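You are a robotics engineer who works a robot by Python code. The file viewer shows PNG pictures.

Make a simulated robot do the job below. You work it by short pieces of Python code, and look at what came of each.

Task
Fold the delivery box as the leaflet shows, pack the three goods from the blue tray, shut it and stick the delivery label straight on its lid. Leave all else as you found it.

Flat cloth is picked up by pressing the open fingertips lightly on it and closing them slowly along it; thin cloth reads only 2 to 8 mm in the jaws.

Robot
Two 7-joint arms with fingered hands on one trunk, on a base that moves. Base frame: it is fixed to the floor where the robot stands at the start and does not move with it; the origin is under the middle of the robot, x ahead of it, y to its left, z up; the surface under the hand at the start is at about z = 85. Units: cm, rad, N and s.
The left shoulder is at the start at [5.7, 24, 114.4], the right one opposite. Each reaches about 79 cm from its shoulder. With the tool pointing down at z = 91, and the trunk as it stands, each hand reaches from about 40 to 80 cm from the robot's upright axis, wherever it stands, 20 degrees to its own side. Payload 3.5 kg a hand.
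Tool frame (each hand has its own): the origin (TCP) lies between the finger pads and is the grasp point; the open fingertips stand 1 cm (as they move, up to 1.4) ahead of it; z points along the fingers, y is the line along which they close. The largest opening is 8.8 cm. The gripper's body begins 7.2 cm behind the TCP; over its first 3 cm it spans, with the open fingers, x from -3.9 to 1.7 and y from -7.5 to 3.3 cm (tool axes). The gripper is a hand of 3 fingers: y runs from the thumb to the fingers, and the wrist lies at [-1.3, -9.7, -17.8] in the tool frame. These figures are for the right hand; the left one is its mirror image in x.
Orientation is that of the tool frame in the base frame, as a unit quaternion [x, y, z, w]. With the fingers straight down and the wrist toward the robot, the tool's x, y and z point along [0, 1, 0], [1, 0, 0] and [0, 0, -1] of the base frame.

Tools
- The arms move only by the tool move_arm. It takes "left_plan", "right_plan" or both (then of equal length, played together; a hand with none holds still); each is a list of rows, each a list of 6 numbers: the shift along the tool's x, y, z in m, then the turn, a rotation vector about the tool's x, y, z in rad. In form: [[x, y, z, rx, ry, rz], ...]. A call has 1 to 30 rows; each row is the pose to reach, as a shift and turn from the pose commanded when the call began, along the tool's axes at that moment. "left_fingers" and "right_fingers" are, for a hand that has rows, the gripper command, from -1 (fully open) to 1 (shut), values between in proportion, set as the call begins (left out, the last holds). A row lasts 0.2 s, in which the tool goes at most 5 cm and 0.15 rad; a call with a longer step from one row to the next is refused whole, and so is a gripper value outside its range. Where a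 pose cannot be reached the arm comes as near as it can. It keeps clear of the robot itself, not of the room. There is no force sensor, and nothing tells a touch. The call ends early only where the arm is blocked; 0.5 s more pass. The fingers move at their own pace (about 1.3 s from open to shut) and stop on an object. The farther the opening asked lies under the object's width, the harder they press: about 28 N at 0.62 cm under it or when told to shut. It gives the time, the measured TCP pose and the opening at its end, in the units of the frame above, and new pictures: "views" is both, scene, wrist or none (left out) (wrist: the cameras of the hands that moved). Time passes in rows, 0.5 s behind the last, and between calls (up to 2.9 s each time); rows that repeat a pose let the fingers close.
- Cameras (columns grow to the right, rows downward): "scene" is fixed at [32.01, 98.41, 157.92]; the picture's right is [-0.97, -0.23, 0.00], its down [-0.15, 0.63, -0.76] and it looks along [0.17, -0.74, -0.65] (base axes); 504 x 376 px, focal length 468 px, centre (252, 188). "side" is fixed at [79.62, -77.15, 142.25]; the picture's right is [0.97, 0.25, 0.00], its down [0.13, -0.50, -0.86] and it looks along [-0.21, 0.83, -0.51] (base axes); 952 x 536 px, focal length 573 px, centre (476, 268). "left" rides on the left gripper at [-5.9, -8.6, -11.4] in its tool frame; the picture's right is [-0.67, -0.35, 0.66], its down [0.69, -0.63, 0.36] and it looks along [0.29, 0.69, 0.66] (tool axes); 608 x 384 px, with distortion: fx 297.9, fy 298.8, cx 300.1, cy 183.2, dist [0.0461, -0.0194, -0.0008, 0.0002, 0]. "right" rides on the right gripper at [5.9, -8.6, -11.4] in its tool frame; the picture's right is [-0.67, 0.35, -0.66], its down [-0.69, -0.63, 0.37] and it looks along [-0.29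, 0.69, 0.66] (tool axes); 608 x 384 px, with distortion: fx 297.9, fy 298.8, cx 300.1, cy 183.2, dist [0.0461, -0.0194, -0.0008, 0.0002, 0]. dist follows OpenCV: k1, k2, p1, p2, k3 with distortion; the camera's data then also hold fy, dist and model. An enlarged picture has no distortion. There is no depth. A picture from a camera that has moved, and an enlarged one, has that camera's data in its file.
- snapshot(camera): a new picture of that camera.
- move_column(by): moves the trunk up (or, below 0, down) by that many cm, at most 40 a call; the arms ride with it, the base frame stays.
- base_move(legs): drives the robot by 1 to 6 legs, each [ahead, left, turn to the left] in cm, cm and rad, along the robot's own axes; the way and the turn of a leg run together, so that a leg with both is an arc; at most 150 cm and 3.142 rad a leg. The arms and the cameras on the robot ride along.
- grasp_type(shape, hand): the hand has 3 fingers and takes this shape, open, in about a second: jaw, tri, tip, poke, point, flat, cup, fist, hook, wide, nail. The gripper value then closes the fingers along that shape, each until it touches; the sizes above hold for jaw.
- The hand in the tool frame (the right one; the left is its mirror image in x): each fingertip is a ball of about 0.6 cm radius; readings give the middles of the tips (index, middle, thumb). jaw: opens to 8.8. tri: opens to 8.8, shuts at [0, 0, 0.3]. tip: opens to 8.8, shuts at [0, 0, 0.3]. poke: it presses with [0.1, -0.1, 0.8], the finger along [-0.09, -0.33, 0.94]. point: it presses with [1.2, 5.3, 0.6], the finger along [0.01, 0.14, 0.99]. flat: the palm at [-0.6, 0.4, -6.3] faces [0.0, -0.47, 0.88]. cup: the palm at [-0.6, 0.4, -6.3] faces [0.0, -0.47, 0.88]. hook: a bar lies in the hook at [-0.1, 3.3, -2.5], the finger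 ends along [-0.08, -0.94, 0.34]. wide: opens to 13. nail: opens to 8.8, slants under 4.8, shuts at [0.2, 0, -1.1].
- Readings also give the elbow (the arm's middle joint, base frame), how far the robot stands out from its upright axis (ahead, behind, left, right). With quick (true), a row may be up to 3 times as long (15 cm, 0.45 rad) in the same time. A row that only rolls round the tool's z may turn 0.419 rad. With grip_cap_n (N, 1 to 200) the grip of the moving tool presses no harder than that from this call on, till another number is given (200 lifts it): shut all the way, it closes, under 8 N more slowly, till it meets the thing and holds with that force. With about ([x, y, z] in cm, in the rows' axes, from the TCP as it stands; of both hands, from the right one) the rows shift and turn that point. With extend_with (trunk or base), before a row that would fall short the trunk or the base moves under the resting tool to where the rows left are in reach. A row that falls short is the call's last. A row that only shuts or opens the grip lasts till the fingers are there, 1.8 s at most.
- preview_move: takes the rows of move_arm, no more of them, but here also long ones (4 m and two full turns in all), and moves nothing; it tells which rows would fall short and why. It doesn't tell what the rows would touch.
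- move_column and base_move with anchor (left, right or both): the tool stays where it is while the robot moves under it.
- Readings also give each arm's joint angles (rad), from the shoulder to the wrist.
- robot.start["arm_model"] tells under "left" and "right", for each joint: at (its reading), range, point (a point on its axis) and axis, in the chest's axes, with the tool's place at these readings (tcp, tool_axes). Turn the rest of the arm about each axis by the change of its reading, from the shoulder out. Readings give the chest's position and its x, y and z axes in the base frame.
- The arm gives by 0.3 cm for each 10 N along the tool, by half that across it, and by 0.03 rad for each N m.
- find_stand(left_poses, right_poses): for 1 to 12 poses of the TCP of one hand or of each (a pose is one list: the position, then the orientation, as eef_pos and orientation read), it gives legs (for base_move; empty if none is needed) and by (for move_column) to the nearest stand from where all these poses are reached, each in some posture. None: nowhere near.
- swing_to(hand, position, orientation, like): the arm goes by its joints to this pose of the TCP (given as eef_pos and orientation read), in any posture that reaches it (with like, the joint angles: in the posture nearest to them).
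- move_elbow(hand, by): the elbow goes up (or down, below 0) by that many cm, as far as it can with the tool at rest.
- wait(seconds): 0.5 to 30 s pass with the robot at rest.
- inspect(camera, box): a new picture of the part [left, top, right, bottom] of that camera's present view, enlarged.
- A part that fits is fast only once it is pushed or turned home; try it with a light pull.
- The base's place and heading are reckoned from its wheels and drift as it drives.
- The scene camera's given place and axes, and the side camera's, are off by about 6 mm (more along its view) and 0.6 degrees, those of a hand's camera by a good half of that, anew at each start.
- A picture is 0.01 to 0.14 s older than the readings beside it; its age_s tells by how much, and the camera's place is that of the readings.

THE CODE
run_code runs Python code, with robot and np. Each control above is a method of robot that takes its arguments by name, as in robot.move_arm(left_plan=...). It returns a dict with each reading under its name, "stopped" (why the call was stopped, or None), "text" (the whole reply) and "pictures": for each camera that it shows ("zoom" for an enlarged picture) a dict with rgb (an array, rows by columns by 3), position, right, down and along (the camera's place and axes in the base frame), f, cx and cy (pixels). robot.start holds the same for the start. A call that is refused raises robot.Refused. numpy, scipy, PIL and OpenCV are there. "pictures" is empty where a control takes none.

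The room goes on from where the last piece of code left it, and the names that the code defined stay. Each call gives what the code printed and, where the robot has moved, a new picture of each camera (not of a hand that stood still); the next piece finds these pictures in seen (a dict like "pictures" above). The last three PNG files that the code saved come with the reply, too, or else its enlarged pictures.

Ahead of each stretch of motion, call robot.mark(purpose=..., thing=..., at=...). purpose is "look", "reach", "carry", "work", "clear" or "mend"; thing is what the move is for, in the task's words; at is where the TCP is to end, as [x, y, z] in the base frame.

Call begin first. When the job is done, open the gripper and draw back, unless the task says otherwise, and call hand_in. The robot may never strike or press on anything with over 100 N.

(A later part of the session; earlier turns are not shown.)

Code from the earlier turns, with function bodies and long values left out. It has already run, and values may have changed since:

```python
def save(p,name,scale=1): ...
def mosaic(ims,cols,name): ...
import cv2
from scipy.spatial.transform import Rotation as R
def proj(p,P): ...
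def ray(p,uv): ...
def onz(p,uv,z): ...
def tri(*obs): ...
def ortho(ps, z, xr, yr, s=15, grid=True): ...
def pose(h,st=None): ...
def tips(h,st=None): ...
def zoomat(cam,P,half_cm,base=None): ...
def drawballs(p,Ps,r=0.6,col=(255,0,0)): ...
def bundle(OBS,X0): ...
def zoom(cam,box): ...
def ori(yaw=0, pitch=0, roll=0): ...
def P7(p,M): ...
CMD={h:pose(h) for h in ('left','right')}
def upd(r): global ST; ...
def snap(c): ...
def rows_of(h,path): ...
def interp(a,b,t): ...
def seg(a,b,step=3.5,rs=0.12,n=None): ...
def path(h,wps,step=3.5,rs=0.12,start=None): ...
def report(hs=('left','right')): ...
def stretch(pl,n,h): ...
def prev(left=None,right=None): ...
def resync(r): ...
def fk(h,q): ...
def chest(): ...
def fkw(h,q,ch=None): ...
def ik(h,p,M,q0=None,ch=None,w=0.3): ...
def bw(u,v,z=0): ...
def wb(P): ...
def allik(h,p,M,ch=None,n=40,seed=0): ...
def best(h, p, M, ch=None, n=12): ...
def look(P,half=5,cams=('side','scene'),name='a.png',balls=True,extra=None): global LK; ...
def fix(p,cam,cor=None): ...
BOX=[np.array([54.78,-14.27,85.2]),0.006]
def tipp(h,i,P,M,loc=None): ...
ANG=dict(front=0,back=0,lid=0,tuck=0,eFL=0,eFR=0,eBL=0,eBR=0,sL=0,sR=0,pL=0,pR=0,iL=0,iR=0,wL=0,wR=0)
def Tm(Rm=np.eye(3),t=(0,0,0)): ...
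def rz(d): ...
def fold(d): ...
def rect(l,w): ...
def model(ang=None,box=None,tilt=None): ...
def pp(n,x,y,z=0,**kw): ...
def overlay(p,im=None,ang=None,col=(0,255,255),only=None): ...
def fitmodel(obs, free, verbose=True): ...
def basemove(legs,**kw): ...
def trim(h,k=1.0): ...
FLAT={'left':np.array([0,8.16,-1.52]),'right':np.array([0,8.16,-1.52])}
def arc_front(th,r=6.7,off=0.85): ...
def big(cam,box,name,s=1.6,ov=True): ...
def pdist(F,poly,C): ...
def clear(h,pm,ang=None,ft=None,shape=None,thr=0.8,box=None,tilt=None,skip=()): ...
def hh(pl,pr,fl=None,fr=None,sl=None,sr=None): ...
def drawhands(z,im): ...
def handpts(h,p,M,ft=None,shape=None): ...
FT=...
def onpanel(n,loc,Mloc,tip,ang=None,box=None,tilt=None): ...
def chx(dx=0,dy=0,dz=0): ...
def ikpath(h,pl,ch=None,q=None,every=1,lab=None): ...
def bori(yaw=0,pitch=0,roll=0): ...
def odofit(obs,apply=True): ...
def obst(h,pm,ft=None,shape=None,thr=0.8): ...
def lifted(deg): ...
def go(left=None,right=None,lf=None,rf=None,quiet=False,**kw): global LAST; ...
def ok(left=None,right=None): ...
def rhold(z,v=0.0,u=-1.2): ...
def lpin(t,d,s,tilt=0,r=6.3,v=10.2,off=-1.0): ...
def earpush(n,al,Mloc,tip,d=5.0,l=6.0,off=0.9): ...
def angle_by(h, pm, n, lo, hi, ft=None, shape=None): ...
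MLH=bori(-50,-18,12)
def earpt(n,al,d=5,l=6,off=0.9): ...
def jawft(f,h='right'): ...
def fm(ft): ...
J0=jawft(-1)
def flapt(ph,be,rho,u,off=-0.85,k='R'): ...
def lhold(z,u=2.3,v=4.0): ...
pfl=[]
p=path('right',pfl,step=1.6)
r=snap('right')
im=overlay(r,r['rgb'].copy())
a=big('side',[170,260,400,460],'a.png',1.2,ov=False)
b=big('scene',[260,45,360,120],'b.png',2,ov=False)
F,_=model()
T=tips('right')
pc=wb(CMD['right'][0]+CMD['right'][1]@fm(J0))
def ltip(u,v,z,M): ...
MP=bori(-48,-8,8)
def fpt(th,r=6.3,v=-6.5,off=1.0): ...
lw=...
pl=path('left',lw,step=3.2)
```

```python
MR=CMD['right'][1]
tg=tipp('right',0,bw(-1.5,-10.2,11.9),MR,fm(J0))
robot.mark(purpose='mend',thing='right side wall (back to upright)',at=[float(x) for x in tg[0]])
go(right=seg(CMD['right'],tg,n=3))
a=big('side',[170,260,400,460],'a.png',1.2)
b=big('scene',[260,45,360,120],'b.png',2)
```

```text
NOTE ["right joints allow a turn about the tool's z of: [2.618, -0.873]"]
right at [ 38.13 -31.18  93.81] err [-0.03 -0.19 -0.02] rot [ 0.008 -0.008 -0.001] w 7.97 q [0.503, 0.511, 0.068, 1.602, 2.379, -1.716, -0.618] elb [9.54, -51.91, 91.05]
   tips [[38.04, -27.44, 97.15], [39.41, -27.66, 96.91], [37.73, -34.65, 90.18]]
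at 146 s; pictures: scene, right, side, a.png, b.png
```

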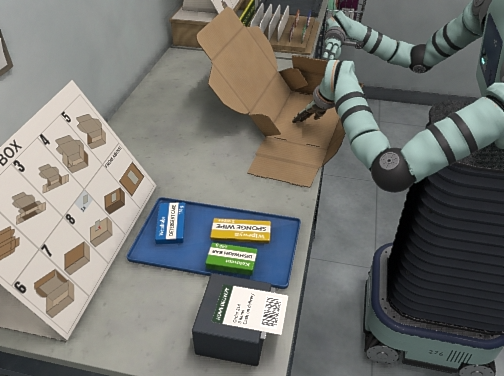

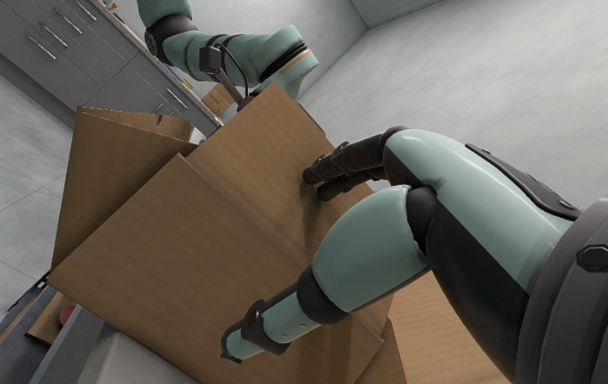

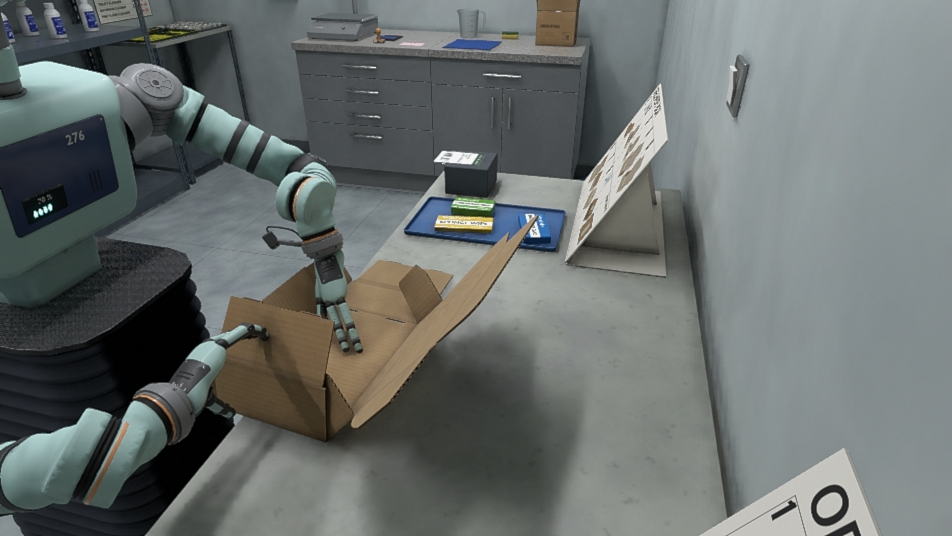

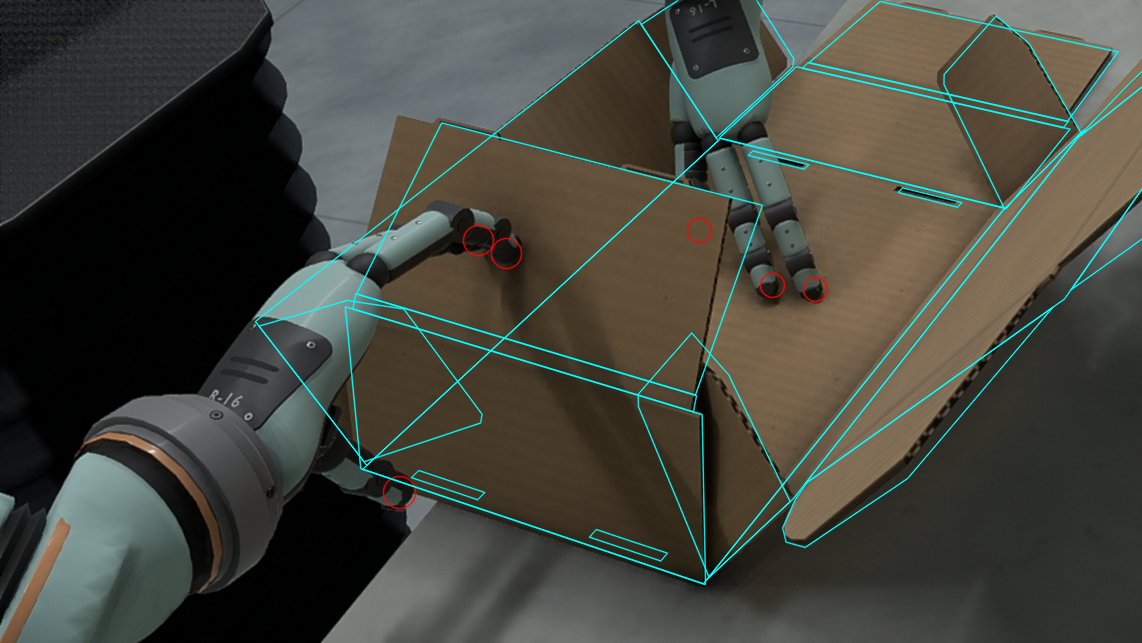

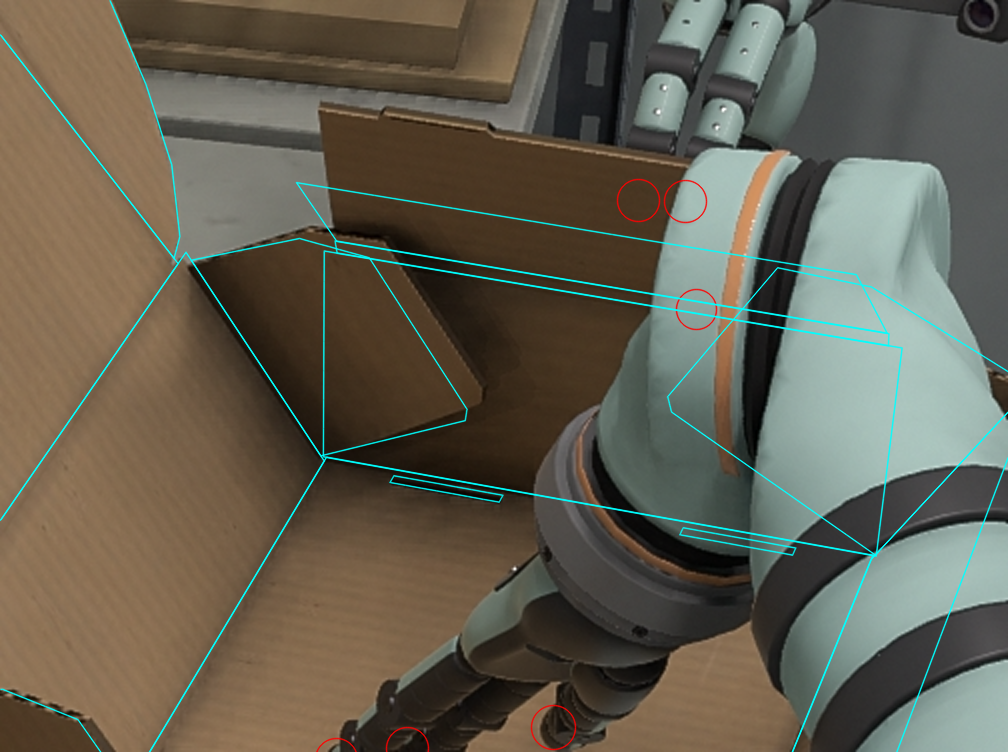

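```python
fitmodel([(a,(397,115),'iR',(7.8,-8)),(a,(731,198),'iR',(7.8,8)),(a,(702,414),'sR',(7.9,8.75)),(b,(320,108),'iR',(7.8,8)),(b,(487,392),'eBR',(8.1,0.6)),(b,(385,238),'eBR',(8.1,6.05)),(b,(186,262),'back',(7.9,-13.3)),(a,(993,16),'eBL',(8.1,-6.05)),(a,(938,78),'eBL',(8.1,-0.6))],['sR','iR','eBR','back','eBL'])
ANG['pR']=ANG['iR']=(ANG['pR']+ANG['iR'])/2
ANG['back']=54
ME=bori(-80,31,0); fd=np.array([0,0.85,0.53]); CP=np.array([0,8.16,-1.52])-3.5*fd
def lear(u,v,z,M=None): return tipp('left',0,bw(u,v,z),ME if M is None else M,CP)
print([np.round(ME@(np.array(t)-CP),2) for t in FT['flatL']])
lup=[ltip(2.3,4,2.2,MLH),ltip(2.6,5.5,8.5,bori(-56,-8,9)),lear(5.5,14.5,13.5,bori(-72,20,3)),lear(8.4,16.3,11.2)]
lpr=[lear(8.6,16.3,8.85+0.7-0.5),lear(7.0,14.9,9.0+0.7-0.8),lear(5.4,13.8,8.5+0.7-1.0),lear(4.0,13.3,7.9+0.7-1.3),lear(2.8,13.3,7.2+0.7-1.7)]
pl=path('left',lup,step=3.5,rs=0.13)
for pm in pl: print(np.round(wb(pm[0]+pm[1]@FLAT['left']),1),clear('left',pm,thr=1.0),obst('left',pm))
for pm,(th,al) in zip(lpr,[(54,60),(62,75),(72,85),(82,90),(91,90)]): print(clear('left',pm,ang=dict(back=th,eBL=al),thr=1.5),obst('left',pm,thr=2))
ikpath('left',pl+lpr,every=4)
print(ok(left=pl+lpr))
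```

```text
BOX [array([ 41.481, -17.354,  85.2  ]), np.float64(-0.11915983858315249)] tilt [0 0] {'sR': 100.0, 'iR': 5.3, 'eBR': 112.2, 'back': 52.1, 'eBL': 62.8} res [ 0.24 -0.08  0.01 -0.02 -0.1   0.11 -0.04 -0.2  -0.08 -0.07  0.03  0.02 -0.04 -0.27 -0.08  0.04  0.05 -0.16]
[array([-0.74, -3.08, -0.12]), array([ 1.11, -3.91,  0.01]), array([-4.15,  0.72, -0.11])]
[2.3 4.  2.2]  
[2.5 4.7 5.3]  
[2.6 5.5 8.5]  
[3.4 6.4 9.4]  
[ 4.3  7.5 10.2]  
[ 5.   8.6 11.1]  
[ 5.8  9.9 12. ]  
[ 6.6 11.2 12.8]  
[ 7.8 12.  12. ]  
[ 9.  12.8 11.1]  
f0-eBL 1.5, f1-eBL 1.0, th-eBL 0.4, tip2-eBL 0.9 
f0-eBL 1.4, f1-eBL 0.7, th-eBL 0.2, tip2-eBL 0.4 
f0-eBL 1.1, f1-eBL 0.3, th-eBL 0.3, tip2-eBL 0.3 
f0-eBL 1.0, f1-eBL -0.0, th-eBL 0.5, tip2-eBL 0.4 
f0-eBL 0.8, f1-eBL -0.4, th-eBL 0.6, tip2-eBL 0.6 
0 [ 1.04  0.58 -0.79  1.78  1.46 -1.91  0.69] e0.00 [[22.0, 19.0, 101.0], [35.0, -5.0, 108.0]]
4 [ 0.89  0.66 -0.42  1.7   1.68 -1.63  0.02] e0.00 [[19.0, 23.0, 99.0], [40.0, 7.0, 111.0]]
8 [ 0.95  0.52 -0.15  1.05  2.14 -1.74 -0.71] e0.00 [[21.0, 19.0, 99.0], [49.0, 17.0, 104.0]]
12 [ 0.91  0.43 -0.12  0.93  2.2  -1.78 -0.86] e0.00 [[20.0, 17.0, 97.0], [49.0, 16.0, 98.0]]
every row is in reach
left fingertips at the last pose, as now bent (base frame): [[44.9, -7.8, 91.9], [46.9, -8.6, 91.8], [42.3, -4.0, 91.6]]
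True
at 148 s; pictures: scene, side
```

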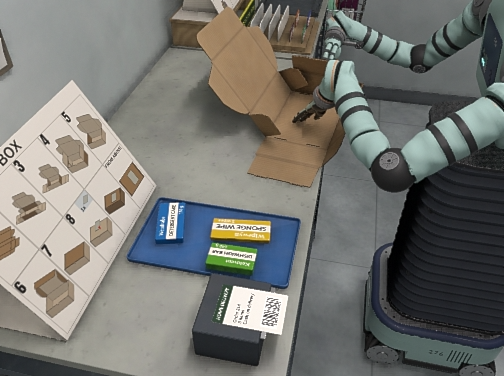

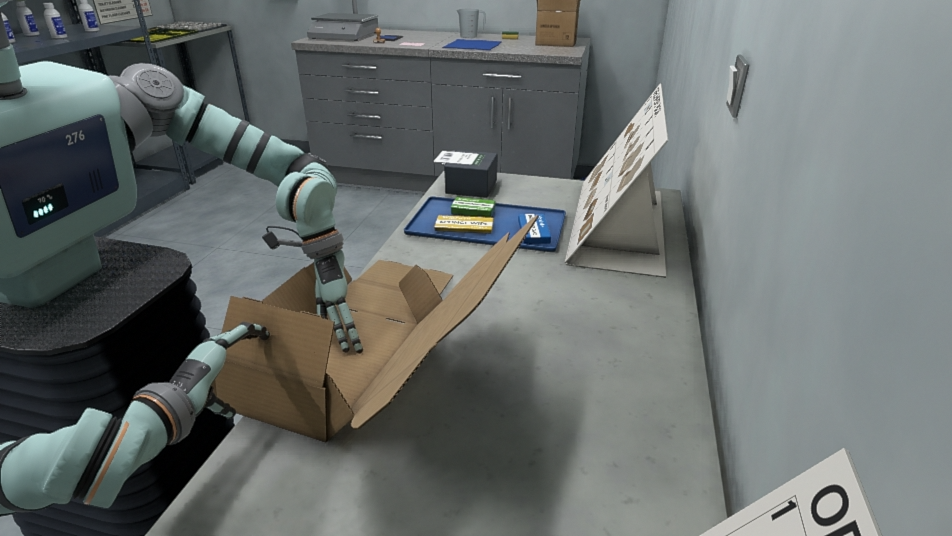

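```python
p0,M_=pose('left'); P=p0+M_@np.array([0,5,-4.0])
def dl(z,im):
    for x in(-0.9,0.9):
        for A,c in(([x,2.1,-6.6],(255,255,0)),([x,8.16-7*0.85,-1.52-7*0.53],(0,255,0))):
            uv=proj(z,np.array([p0+M_@np.array(A)]))[0]; cv2.circle(im,tuple(int(t) for t in uv),5,c,-1)
    return im
look(P,7,extra=dl)
```

```text
at 150 s; pictures: a.png
```

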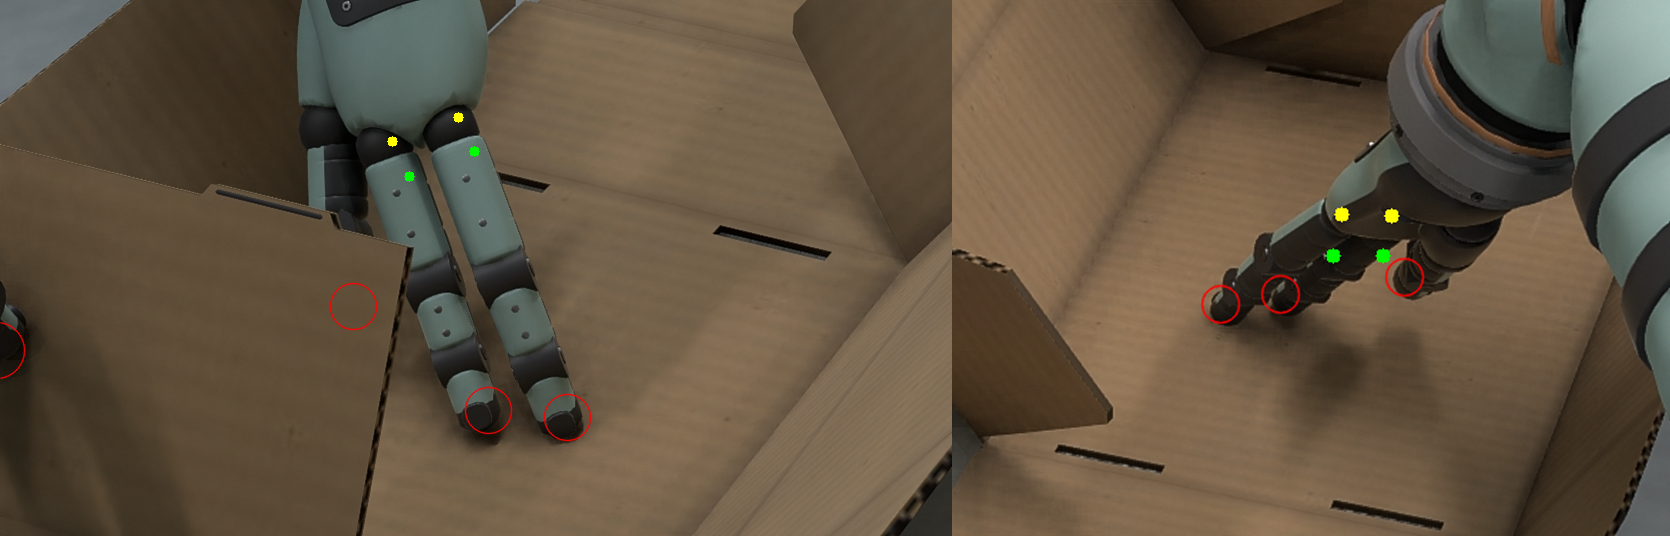

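```python
ME=bori(-80,36,0); fd=np.array([0,0.766,0.642]); CP=np.array([0,8.16,-1.52])-3.6*fd
lup=[ltip(2.3,4,2.2,MLH),ltip(2.6,5.5,8.5,bori(-56,-8,9)),lear(5.5,14.5,13.3,bori(-72,24,3)),lear(8.5,16.3,10.6)]
pl=path('left',[(*lup[0],1.7)]+lup[1:],step=3.5,rs=0.13)
if ok(left=pl):
    robot.mark(purpose='reach',thing='back-left ear of the box',at=[float(x) for x in pl[-1][0]])
    go(left=pl)
a=big('side',[170,220,480,460],'a.png',1.3)
b=big('scene',[200,45,380,200],'b.png',2)
```

```text
every row is in reach
left fingertips at the last pose, as now bent (base frame): [[51.0, -5.5, 96.1], [52.9, -6.3, 96.1], [48.3, -1.8, 95.4]]
NOTE ["left joints allow a turn about the tool's z of: [0.0, -3.142]"]
left at [51.8  -0.1  89.47] err [ 0.06 -0.04 -0.06] rot [ 0.    -0.     0.002] w 0.0 q [1.075, 0.443, -0.106, 0.613, 2.328, -1.85, -0.99] elb [23.14, 16.48, 101.34]
   tips [[51.18, -5.45, 96.12], [53.03, -6.3, 95.97], [48.54, -1.77, 95.35]]
at 156 s; pictures: scene, left, side, a.png, b.png
```

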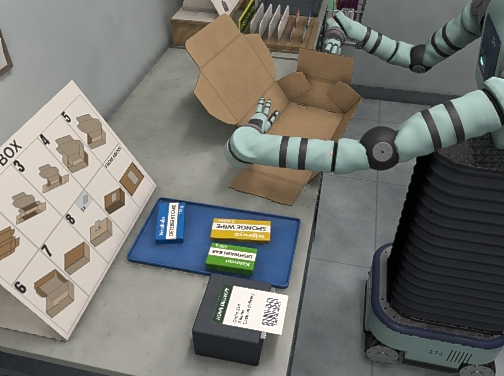

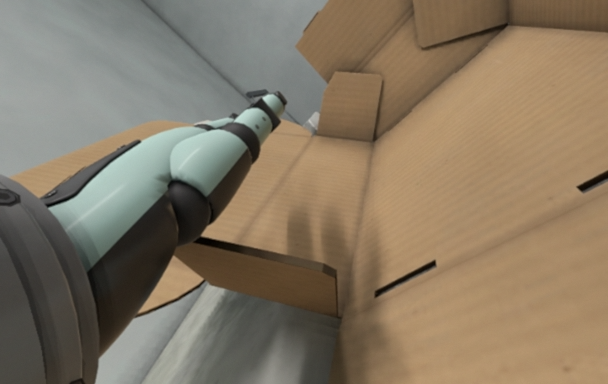

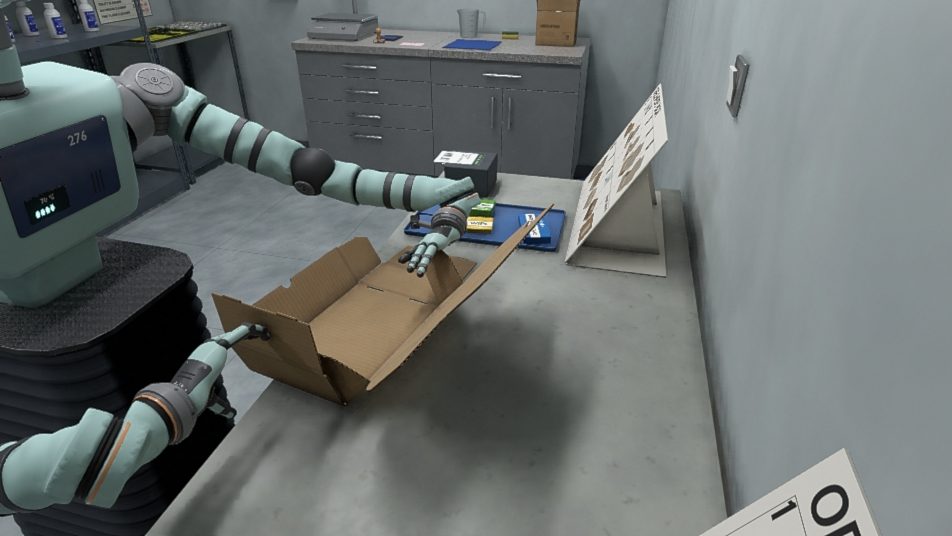

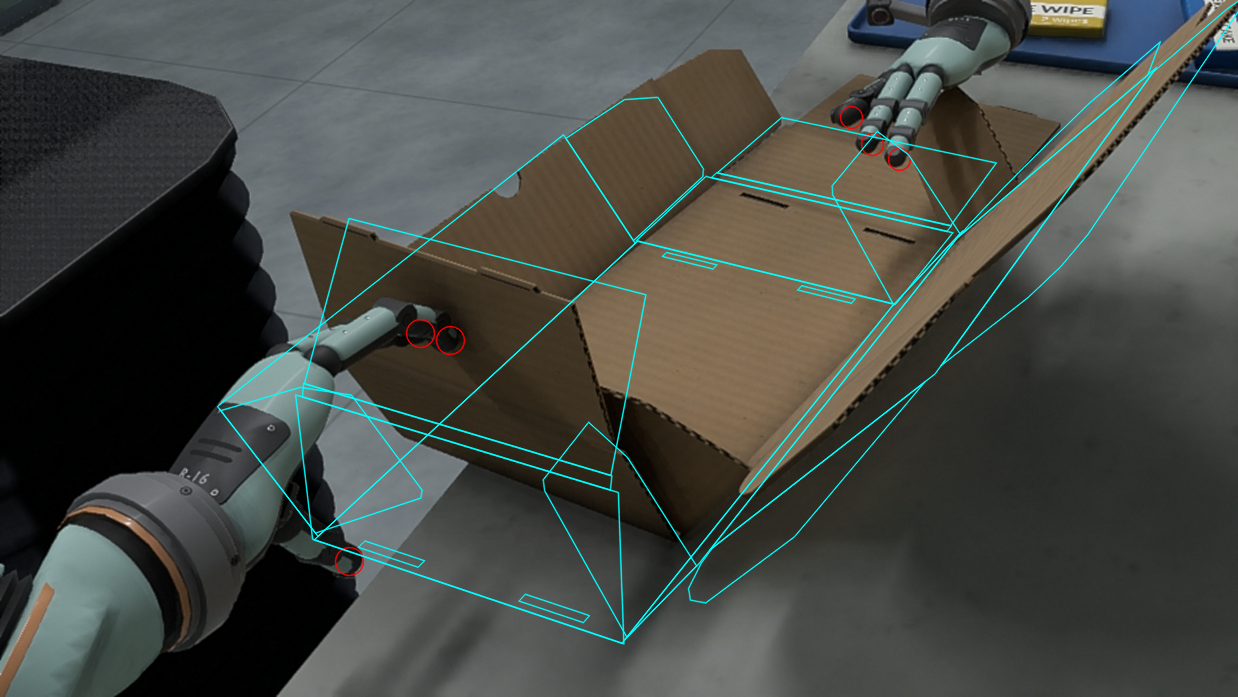

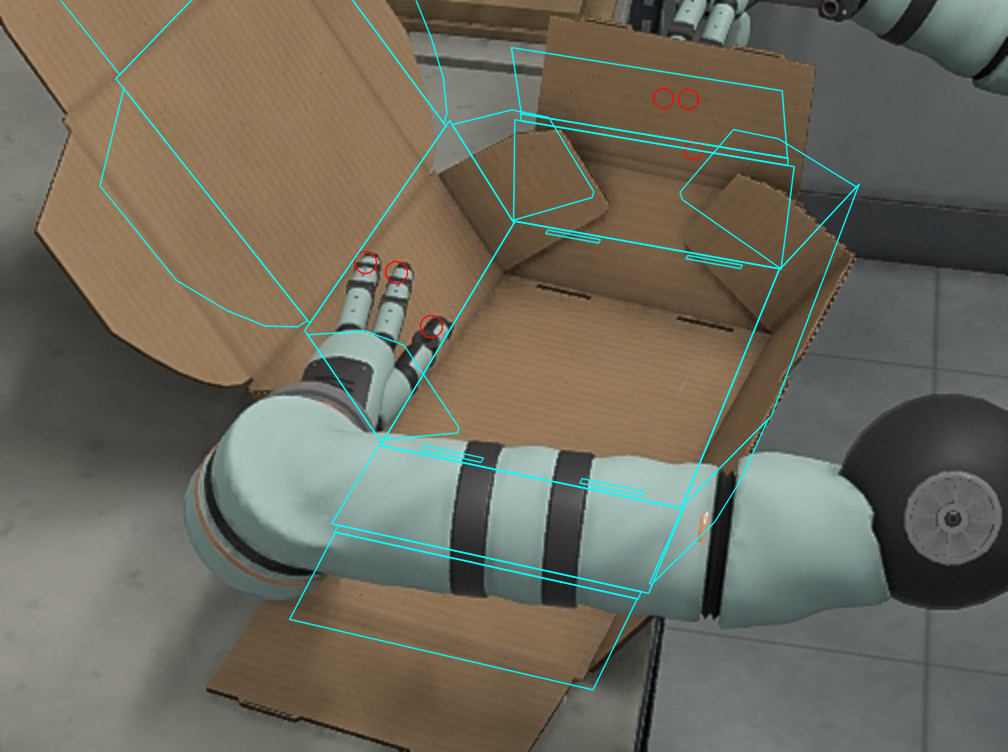

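```python
BOX[0]=BOX[0]+[1,7,0]; ANG.update(sR=65,pR=5,iR=5,eBR=75,eFR=75)
fitmodel([(a,(765,201),'base',(-4.6,12.95)),(a,(890,236),'base',(4.6,12.95)),(b,(564,291),'base',(4.6,-12.95)),(b,(705,324),'base',(-4.6,-12.95)),(a,(1060,122),'iL',(7.8,-8)),(b,(207,690),'iL',(7.8,-8)),
 (a,(290,212),'iR',(7.8,-8)),(a,(575,303),'iR',(7.8,8)),(b,(548,17),'iR',(7.8,8)),(b,(815,65),'iR',(7.8,-8)),(b,(565,130),'eBR',(8.1,6.05)),(b,(608,205),'eBR',(8.1,0.6)),(b,(738,175),'eFR',(8.1,-6.05)),(b,(683,242),'eFR',(8.1,-0.6)),(b,(436,172),'back',(7.9,-13.3)),(b,(853,254),'front',(7.85,13.3)),(a,(741,49),'eFL',(8.1,0.6))][:-1],['xy','yaw','sR','iR','eBR','eFR','back','front'])
a=big('side',[170,220,480,460],'a.png',1.3)
b=big('scene',[200,45,380,200],'b.png',2)
l=snap('left'); save(overlay(l,l['rgb'].copy()),'c.png',2)
print([np.round(wb(t),1) for t in tips('left')],[np.round(wb(t),1) for t in tips('right')])
```

```text
BOX [array([ 42.099, -10.15 ,  85.2  ]), np.float64(-0.19184760847085164)] tilt [0 0] {'sR': 68.6, 'iR': 14.3, 'eBR': 75.7, 'eFR': 80.9, 'back': 52.4, 'front': 59.5} res [-0.05 -0.11  0.01 -0.06 -0.09  0.1   0.05  0.08  0.02 -0.03 -0.01 -0.02  0.13 -0.02 -0.03  0.04  0.13 -0.08  0.04  0.05 -0.09 -0.02  0.12  0.02 -0.12  0.06
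 -0.07 -0.27 -0.03 -0.12  0.13 -0.11]
[array([ 8. ,  6.3, 10.9]), array([10. ,  5.9, 10.8]), array([ 4.7,  9.5, 10.2])] [array([ -0.7, -17.7,  11.9]), array([  0.7, -17.4,  11.8]), array([  0.4, -24.8,   4.9])]
at 160 s; pictures: a.png, b.png, c.png
```

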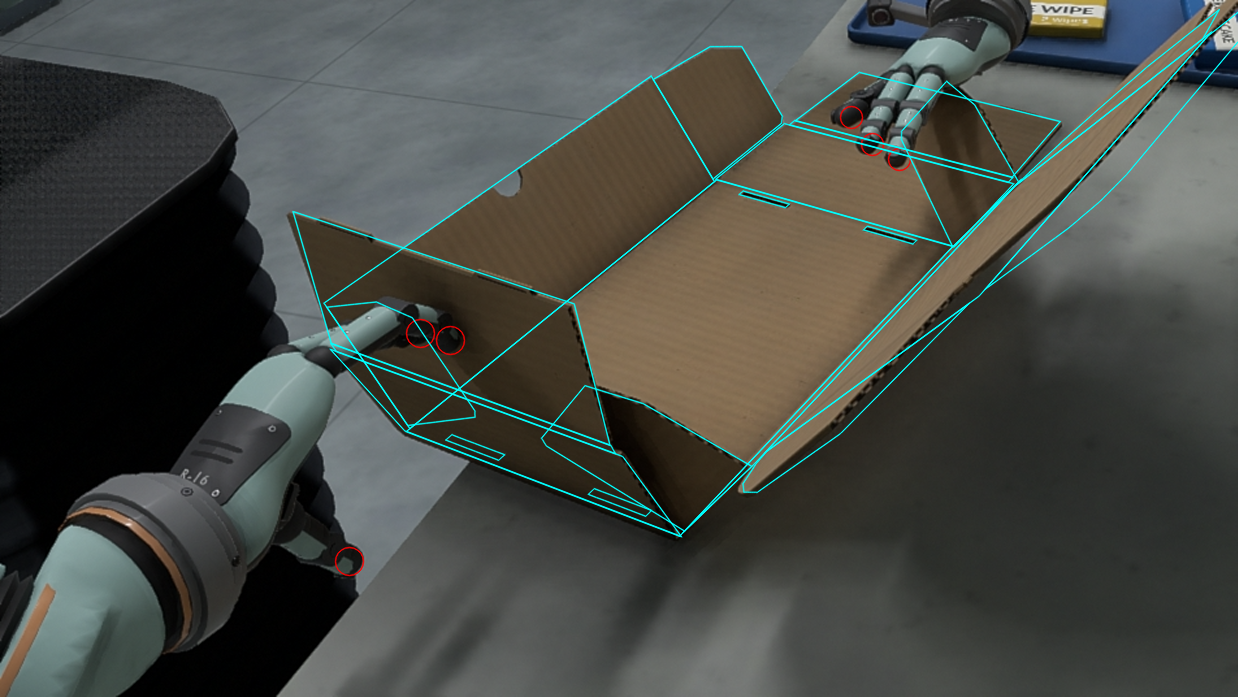

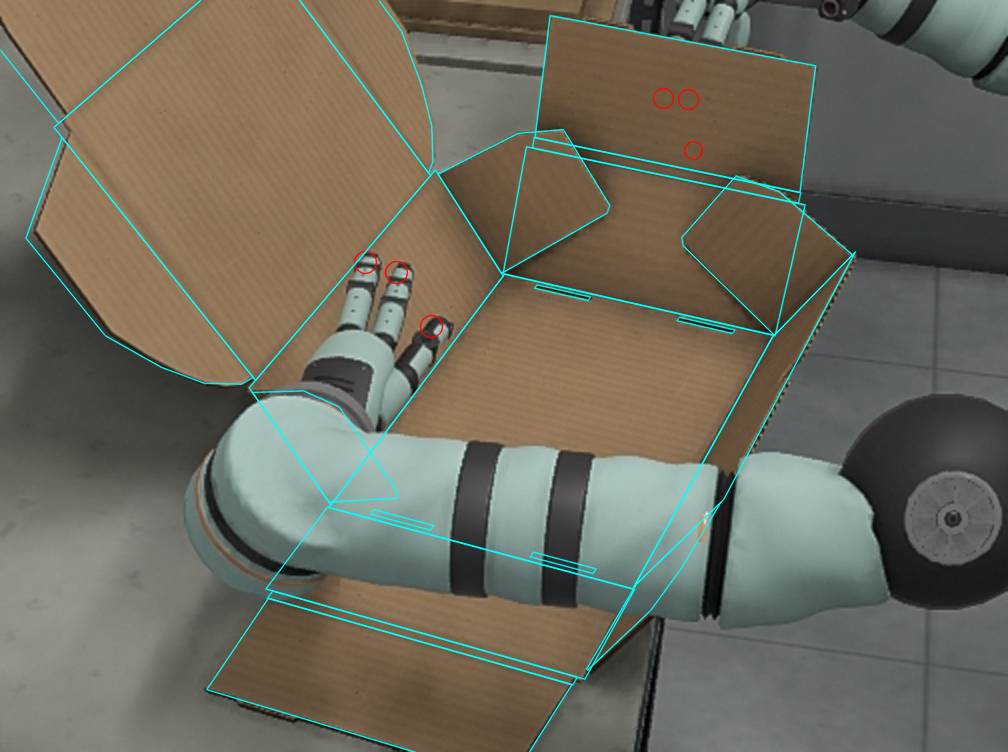

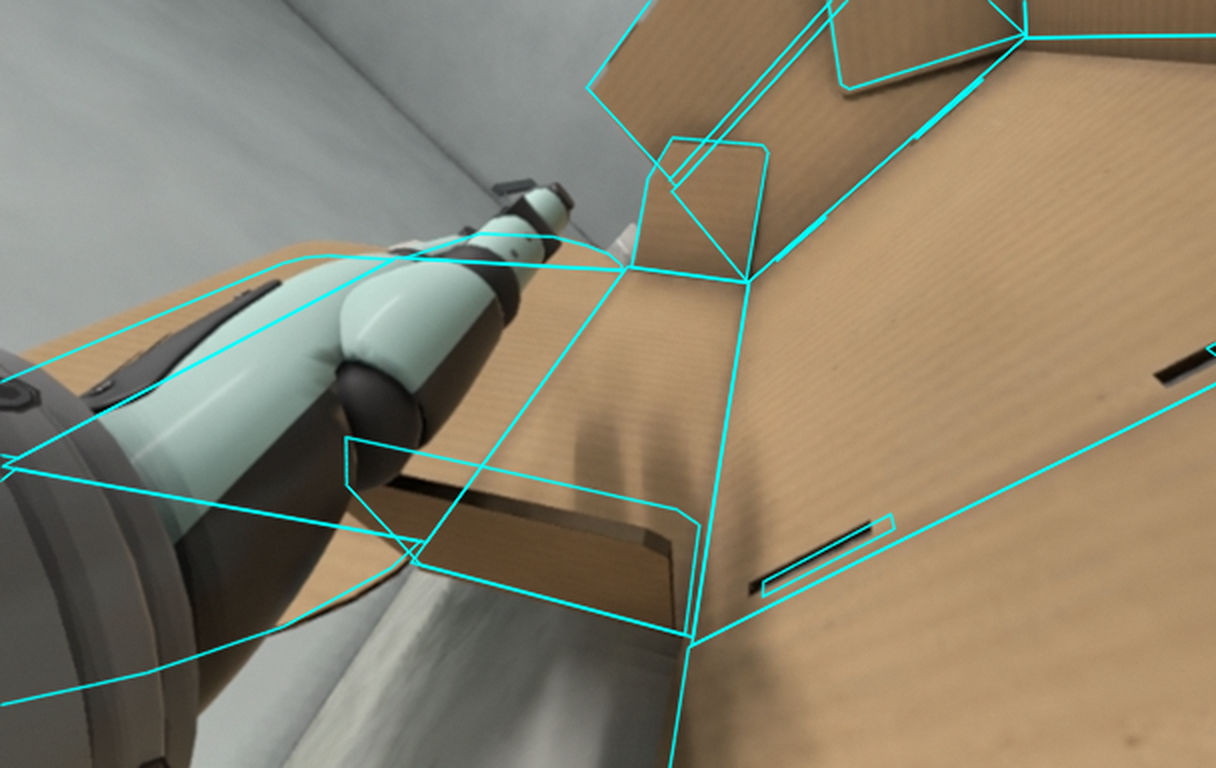

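```python
fitmodel([(l,(349,478/2*1.0),'eBL',(8.1,-6.05))][:0]+[(l,(670/2,553/2),'eBL',(7.7,-0.25)),(l,(645/2,540/2),'eBL',(8.1,-0.6)),(a,(957,88),'eBL',(8.1,-6.05))],['eBL'])
JL=jawft(-1,'left'); JLS=jawft(1,'left')
def blpin(th,al,dz=0,yw=None,rl=-15,d=4.8,l=6.0):
    P=pp('eBL',l,-d,-0.12,ang=dict(back=th,eBL=al))+[0,0,dz]
    M=R.from_euler('z',BOX[1]).as_matrix()@R.from_euler('y',rl,degrees=True).as_matrix()@ori(yw,6,0)
    return (P-M@np.array([0,0,0.25]),M)
steps=[(53,ANG['eBL'],0,-110,-14),(54,62,-0.25,-108,-15),(62,74,-0.4,-101,-18),(72,84,-0.45,-95,-21),(82,90,-0.45,-90,-24),(92,90,-0.5,-90,-26)]
ps=[blpin(*s) for s in steps]
print(np.round(ps[0][1],2))
print('open',clear('left',ps[0],ft=JL,shape='jaw',thr=1.5))
for s,pm in zip(steps,ps): print(np.round(pm[0],1),clear('left',pm,ang=dict(back=s[0],eBL=s[1],lid=0),ft=JLS,shape='jaw',thr=2,skip=('eBL',)))
ikpath('left',[(ps[0][0]+[0,0,10],ps[0][1])]+ps,ch=chx(6.5,7,0))
pre=(ps[0][0]+[-6.5,-7,10.5],ps[0][1])
pl=path('left',[(CMD['left'][0]+[-0.5,0,4],CMD['left'][1]),pre],step=3.5,rs=0.13)
for pm in pl: print(clear('left',pm,thr=1.5),end='|')
print(ok(left=pl))
```

```text
BOX [array([ 42.099, -10.15 ,  85.2  ]), np.float64(-0.19184760847085164)] tilt [0 0] {'eBL': 58.7} res [ 0.33  0.14  0.34  0.13 -0.17 -0.42]
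[[ 0.83 -0.53  0.18]
 [-0.51 -0.85 -0.14]
 [ 0.23  0.02 -0.97]]
open 
[52.6  4.7 92.3] 
[52.2  4.4 92.2] 
[50.6  3.6 92. ] 
[49.1  2.8 91.4] 
[47.9  2.4 90.6] 
[47.   2.6 89.5] 
0 [ 1.28  0.64 -0.47  1.2   2.46 -2.19 -0.67] e0.00 [[32.0, 26.0, 109.0], [55.0, 15.0, 120.0]]
1 [ 1.1   0.55 -0.43  1.17  2.23 -2.08 -0.88] e0.00 [[30.0, 25.0, 103.0], [55.0, 15.0, 110.0]]
2 [ 1.06  0.55 -0.42  1.23  2.19 -2.04 -0.86] e0.00 [[29.0, 26.0, 102.0], [55.0, 15.0, 109.0]]
3 [ 0.94  0.56 -0.36  1.45  2.06 -1.9  -0.78] e0.00 [[27.0, 27.0, 99.0], [51.0, 15.0, 109.0]]
4 [ 0.83  0.55 -0.32  1.62  1.92 -1.79 -0.72] e0.00 [[24.0, 28.0, 97.0], [47.0, 15.0, 108.0]]
5 [ 0.72  0.53 -0.28  1.74  1.8  -1.7  -0.7 ] e0.00 [[22.0, 28.0, 94.0], [45.0, 15.0, 106.0]]
6 [ 0.66  0.52 -0.26  1.79  1.75 -1.67 -0.74] e0.00 [[21.0, 28.0, 93.0], [43.0, 15.0, 105.0]]
|||||||||every row is in reach
left fingertips at the last pose, as now bent (base frame): [[40.4, -8.5, 104.9], [41.7, -10.2, 104.8], [40.0, -4.1, 105.9]]
True
at 162 s; pictures: scene, side
```

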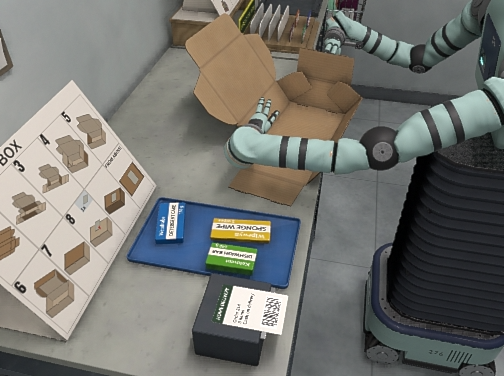

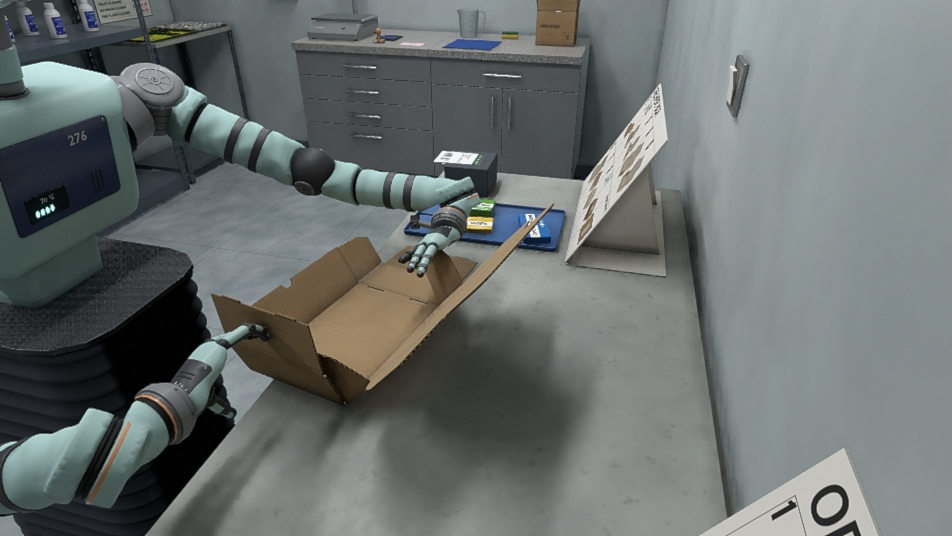

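```python
pre=(ps[0][0]+[-6.5,-7,7],ps[0][1])
pl=path('left',[(CMD['left'][0]+[-0.5,0,3.5],CMD['left'][1]),pre],step=3.8,rs=0.14)
robot.mark(purpose='mend',thing='back-left ear of the box (box slid away)',at=[float(x) for x in ps[0][0]])
go(left=pl,quiet=True)
upd(robot.grasp_type(shape='jaw',hand='left'))
basemove([[6.5,7,0]],anchor='right')
a=big('side',[170,220,480,460],'a.png',1.3)
b=big('scene',[200,20,380,200],'b.png',2)
```

```text
NOTE ["left joints allow a turn about the tool's z of: [0.873, -2.793]"]
None [-3.64  -7.65  -0.002]
left at [52.37  4.66 99.3 ] err [ 0.32  0.13 -0.02] rot [-0.001  0.001  0.002] w 7.98 q [1.199, 0.586, -0.403, 1.227, 2.381, -2.21, -0.672] elb [30.47, 25.5, 105.97]
   tips [[49.39, 0.76, 99.04], [50.48, -0.08, 99.27], [55.01, 8.96, 99.08]]
right at [ 38.03 -31.22  93.85] err [-0.13 -0.23  0.02] rot [ 0.004 -0.003  0.004] w 7.93 q [0.274, 0.658, 0.188, 1.754, 2.59, -1.785, -0.618] elb [9.26, -49.98, 91.55]
   tips [[37.94, -27.47, 97.17], [39.44, -27.62, 97.16], [37.63, -34.7, 90.24]]
at 169 s; pictures: scene, left, side, a.png, b.png
```

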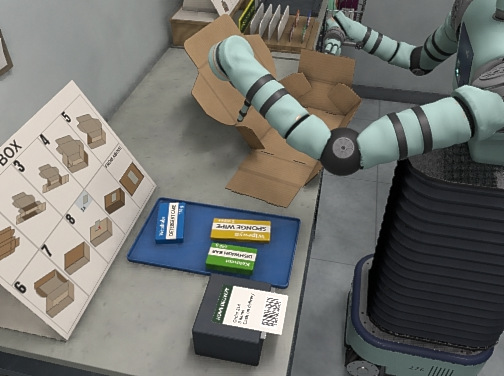

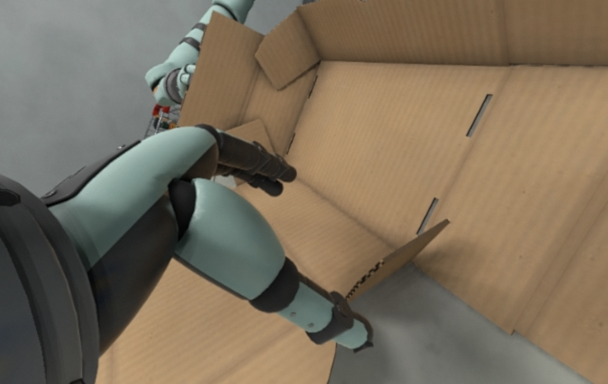

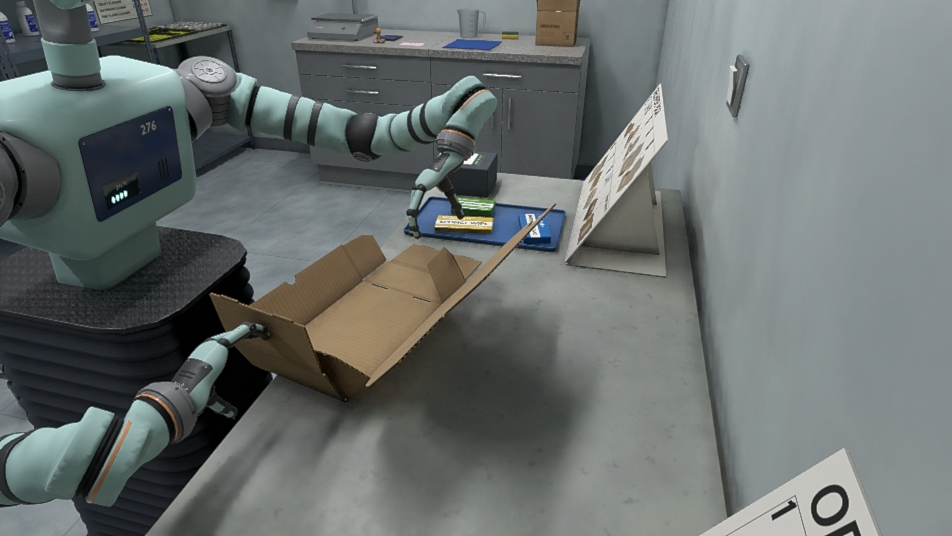

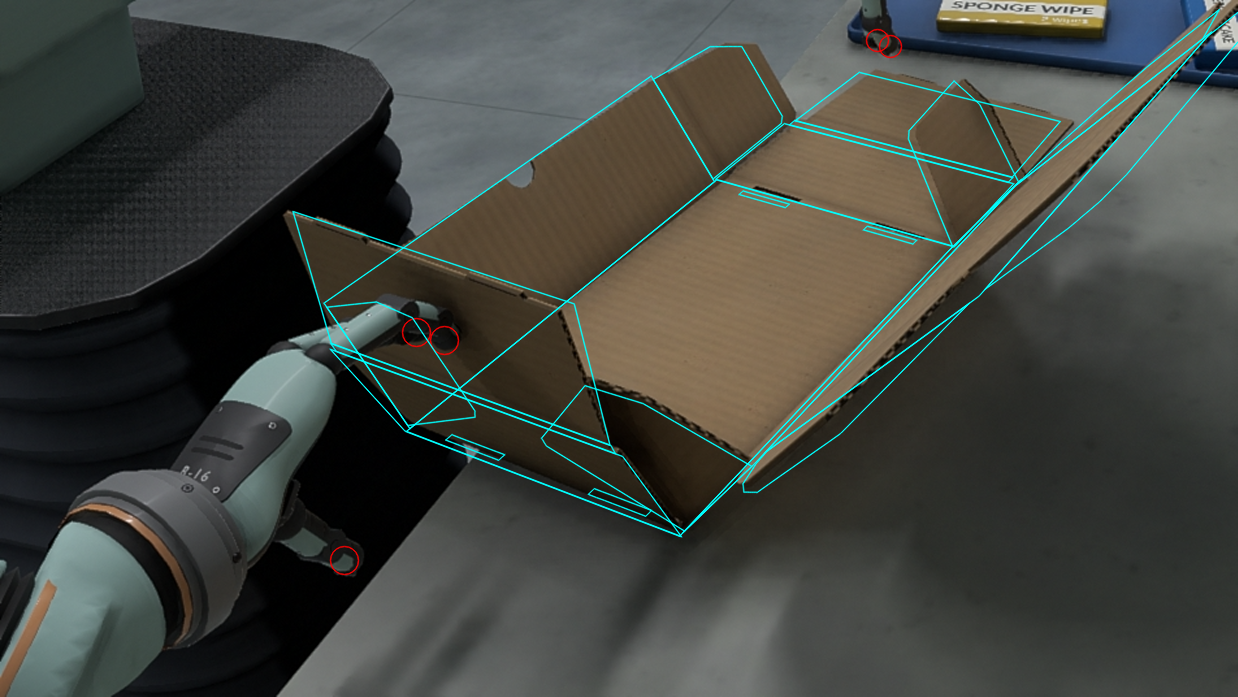

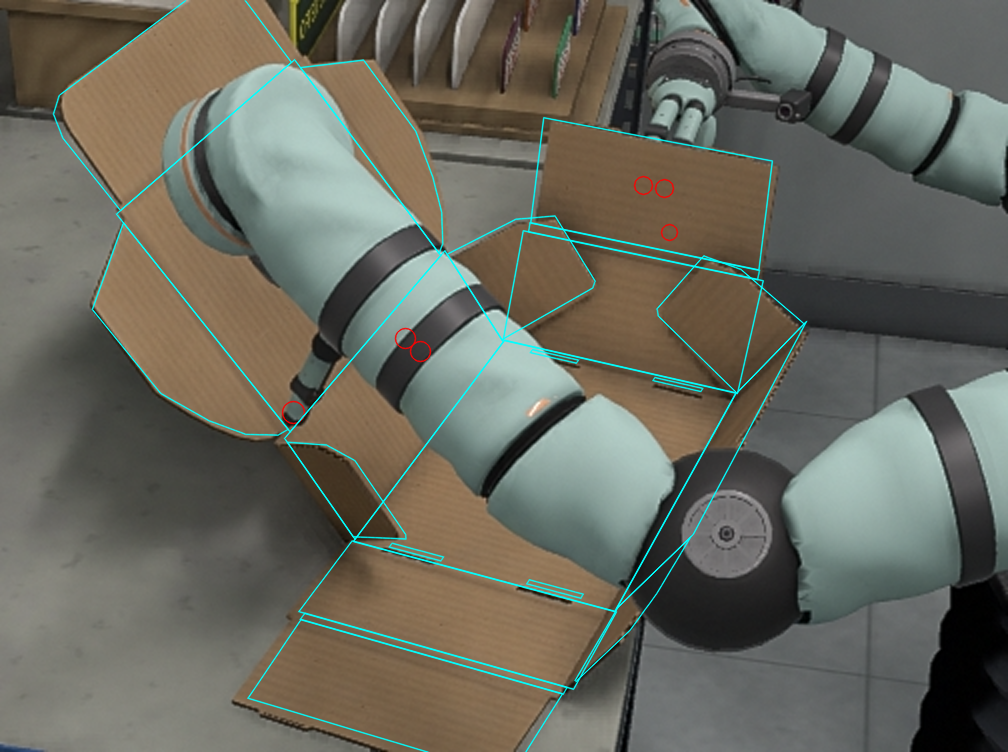

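```python
trim('left'); trim('right')
fitmodel([(a,(778,194),'base',(-4.6,12.95)),(a,(900,231),'base',(4.6,12.95)),(b,(544,596),'base',(-4.6,12.95)),(b,(408,558),'base',(4.6,12.95)),(b,(677,390),'base',(-4.6,-12.95)),(a,(1074,122),'iL',(7.8,-8)),(b,(233,701),'iL',(7.8,-8)),
 (a,(284,212),'iR',(7.8,-8)),(a,(561,305),'iR',(7.8,8)),(b,(546,120),'iR',(7.8,8)),(b,(777,165),'iR',(7.8,-8)),(a,(965,80),'eBL',(8.1,-6.05)),(a,(917,130),'eBL',(8.1,-0.6)),(b,(276,441),'back',(7.9,13.3)),(b,(807,329),'front',(7.85,13.3))],['xy','yaw','sR','iR','eBL','back','front'])
look(pose('left')[0]+[0,0,-2],7,extra=overlay)
look(tips('right')[0],5,name='b.png',extra=overlay)
```

```text
BOX [array([42.312, -9.459, 85.2  ]), np.float64(-0.21432833175200472)] tilt [0 0] {'sR': 67.4, 'iR': 10.2, 'eBL': 60.2, 'back': 52.1, 'front': 59.2} res [-0.1   0.02  0.02  0.03  0.05 -0.06 -0.05 -0.13  0.02  0.06 -0.03 -0.11 -0.04 -0.04  0.22 -0.    0.09  0.15  0.26 -0.1  -0.01 -0.08 -0.1  -0.08  0.09 -0.15
 -0.   -0.02 -0.03  0.04]
at 173 s; pictures: a.png, b.png
```

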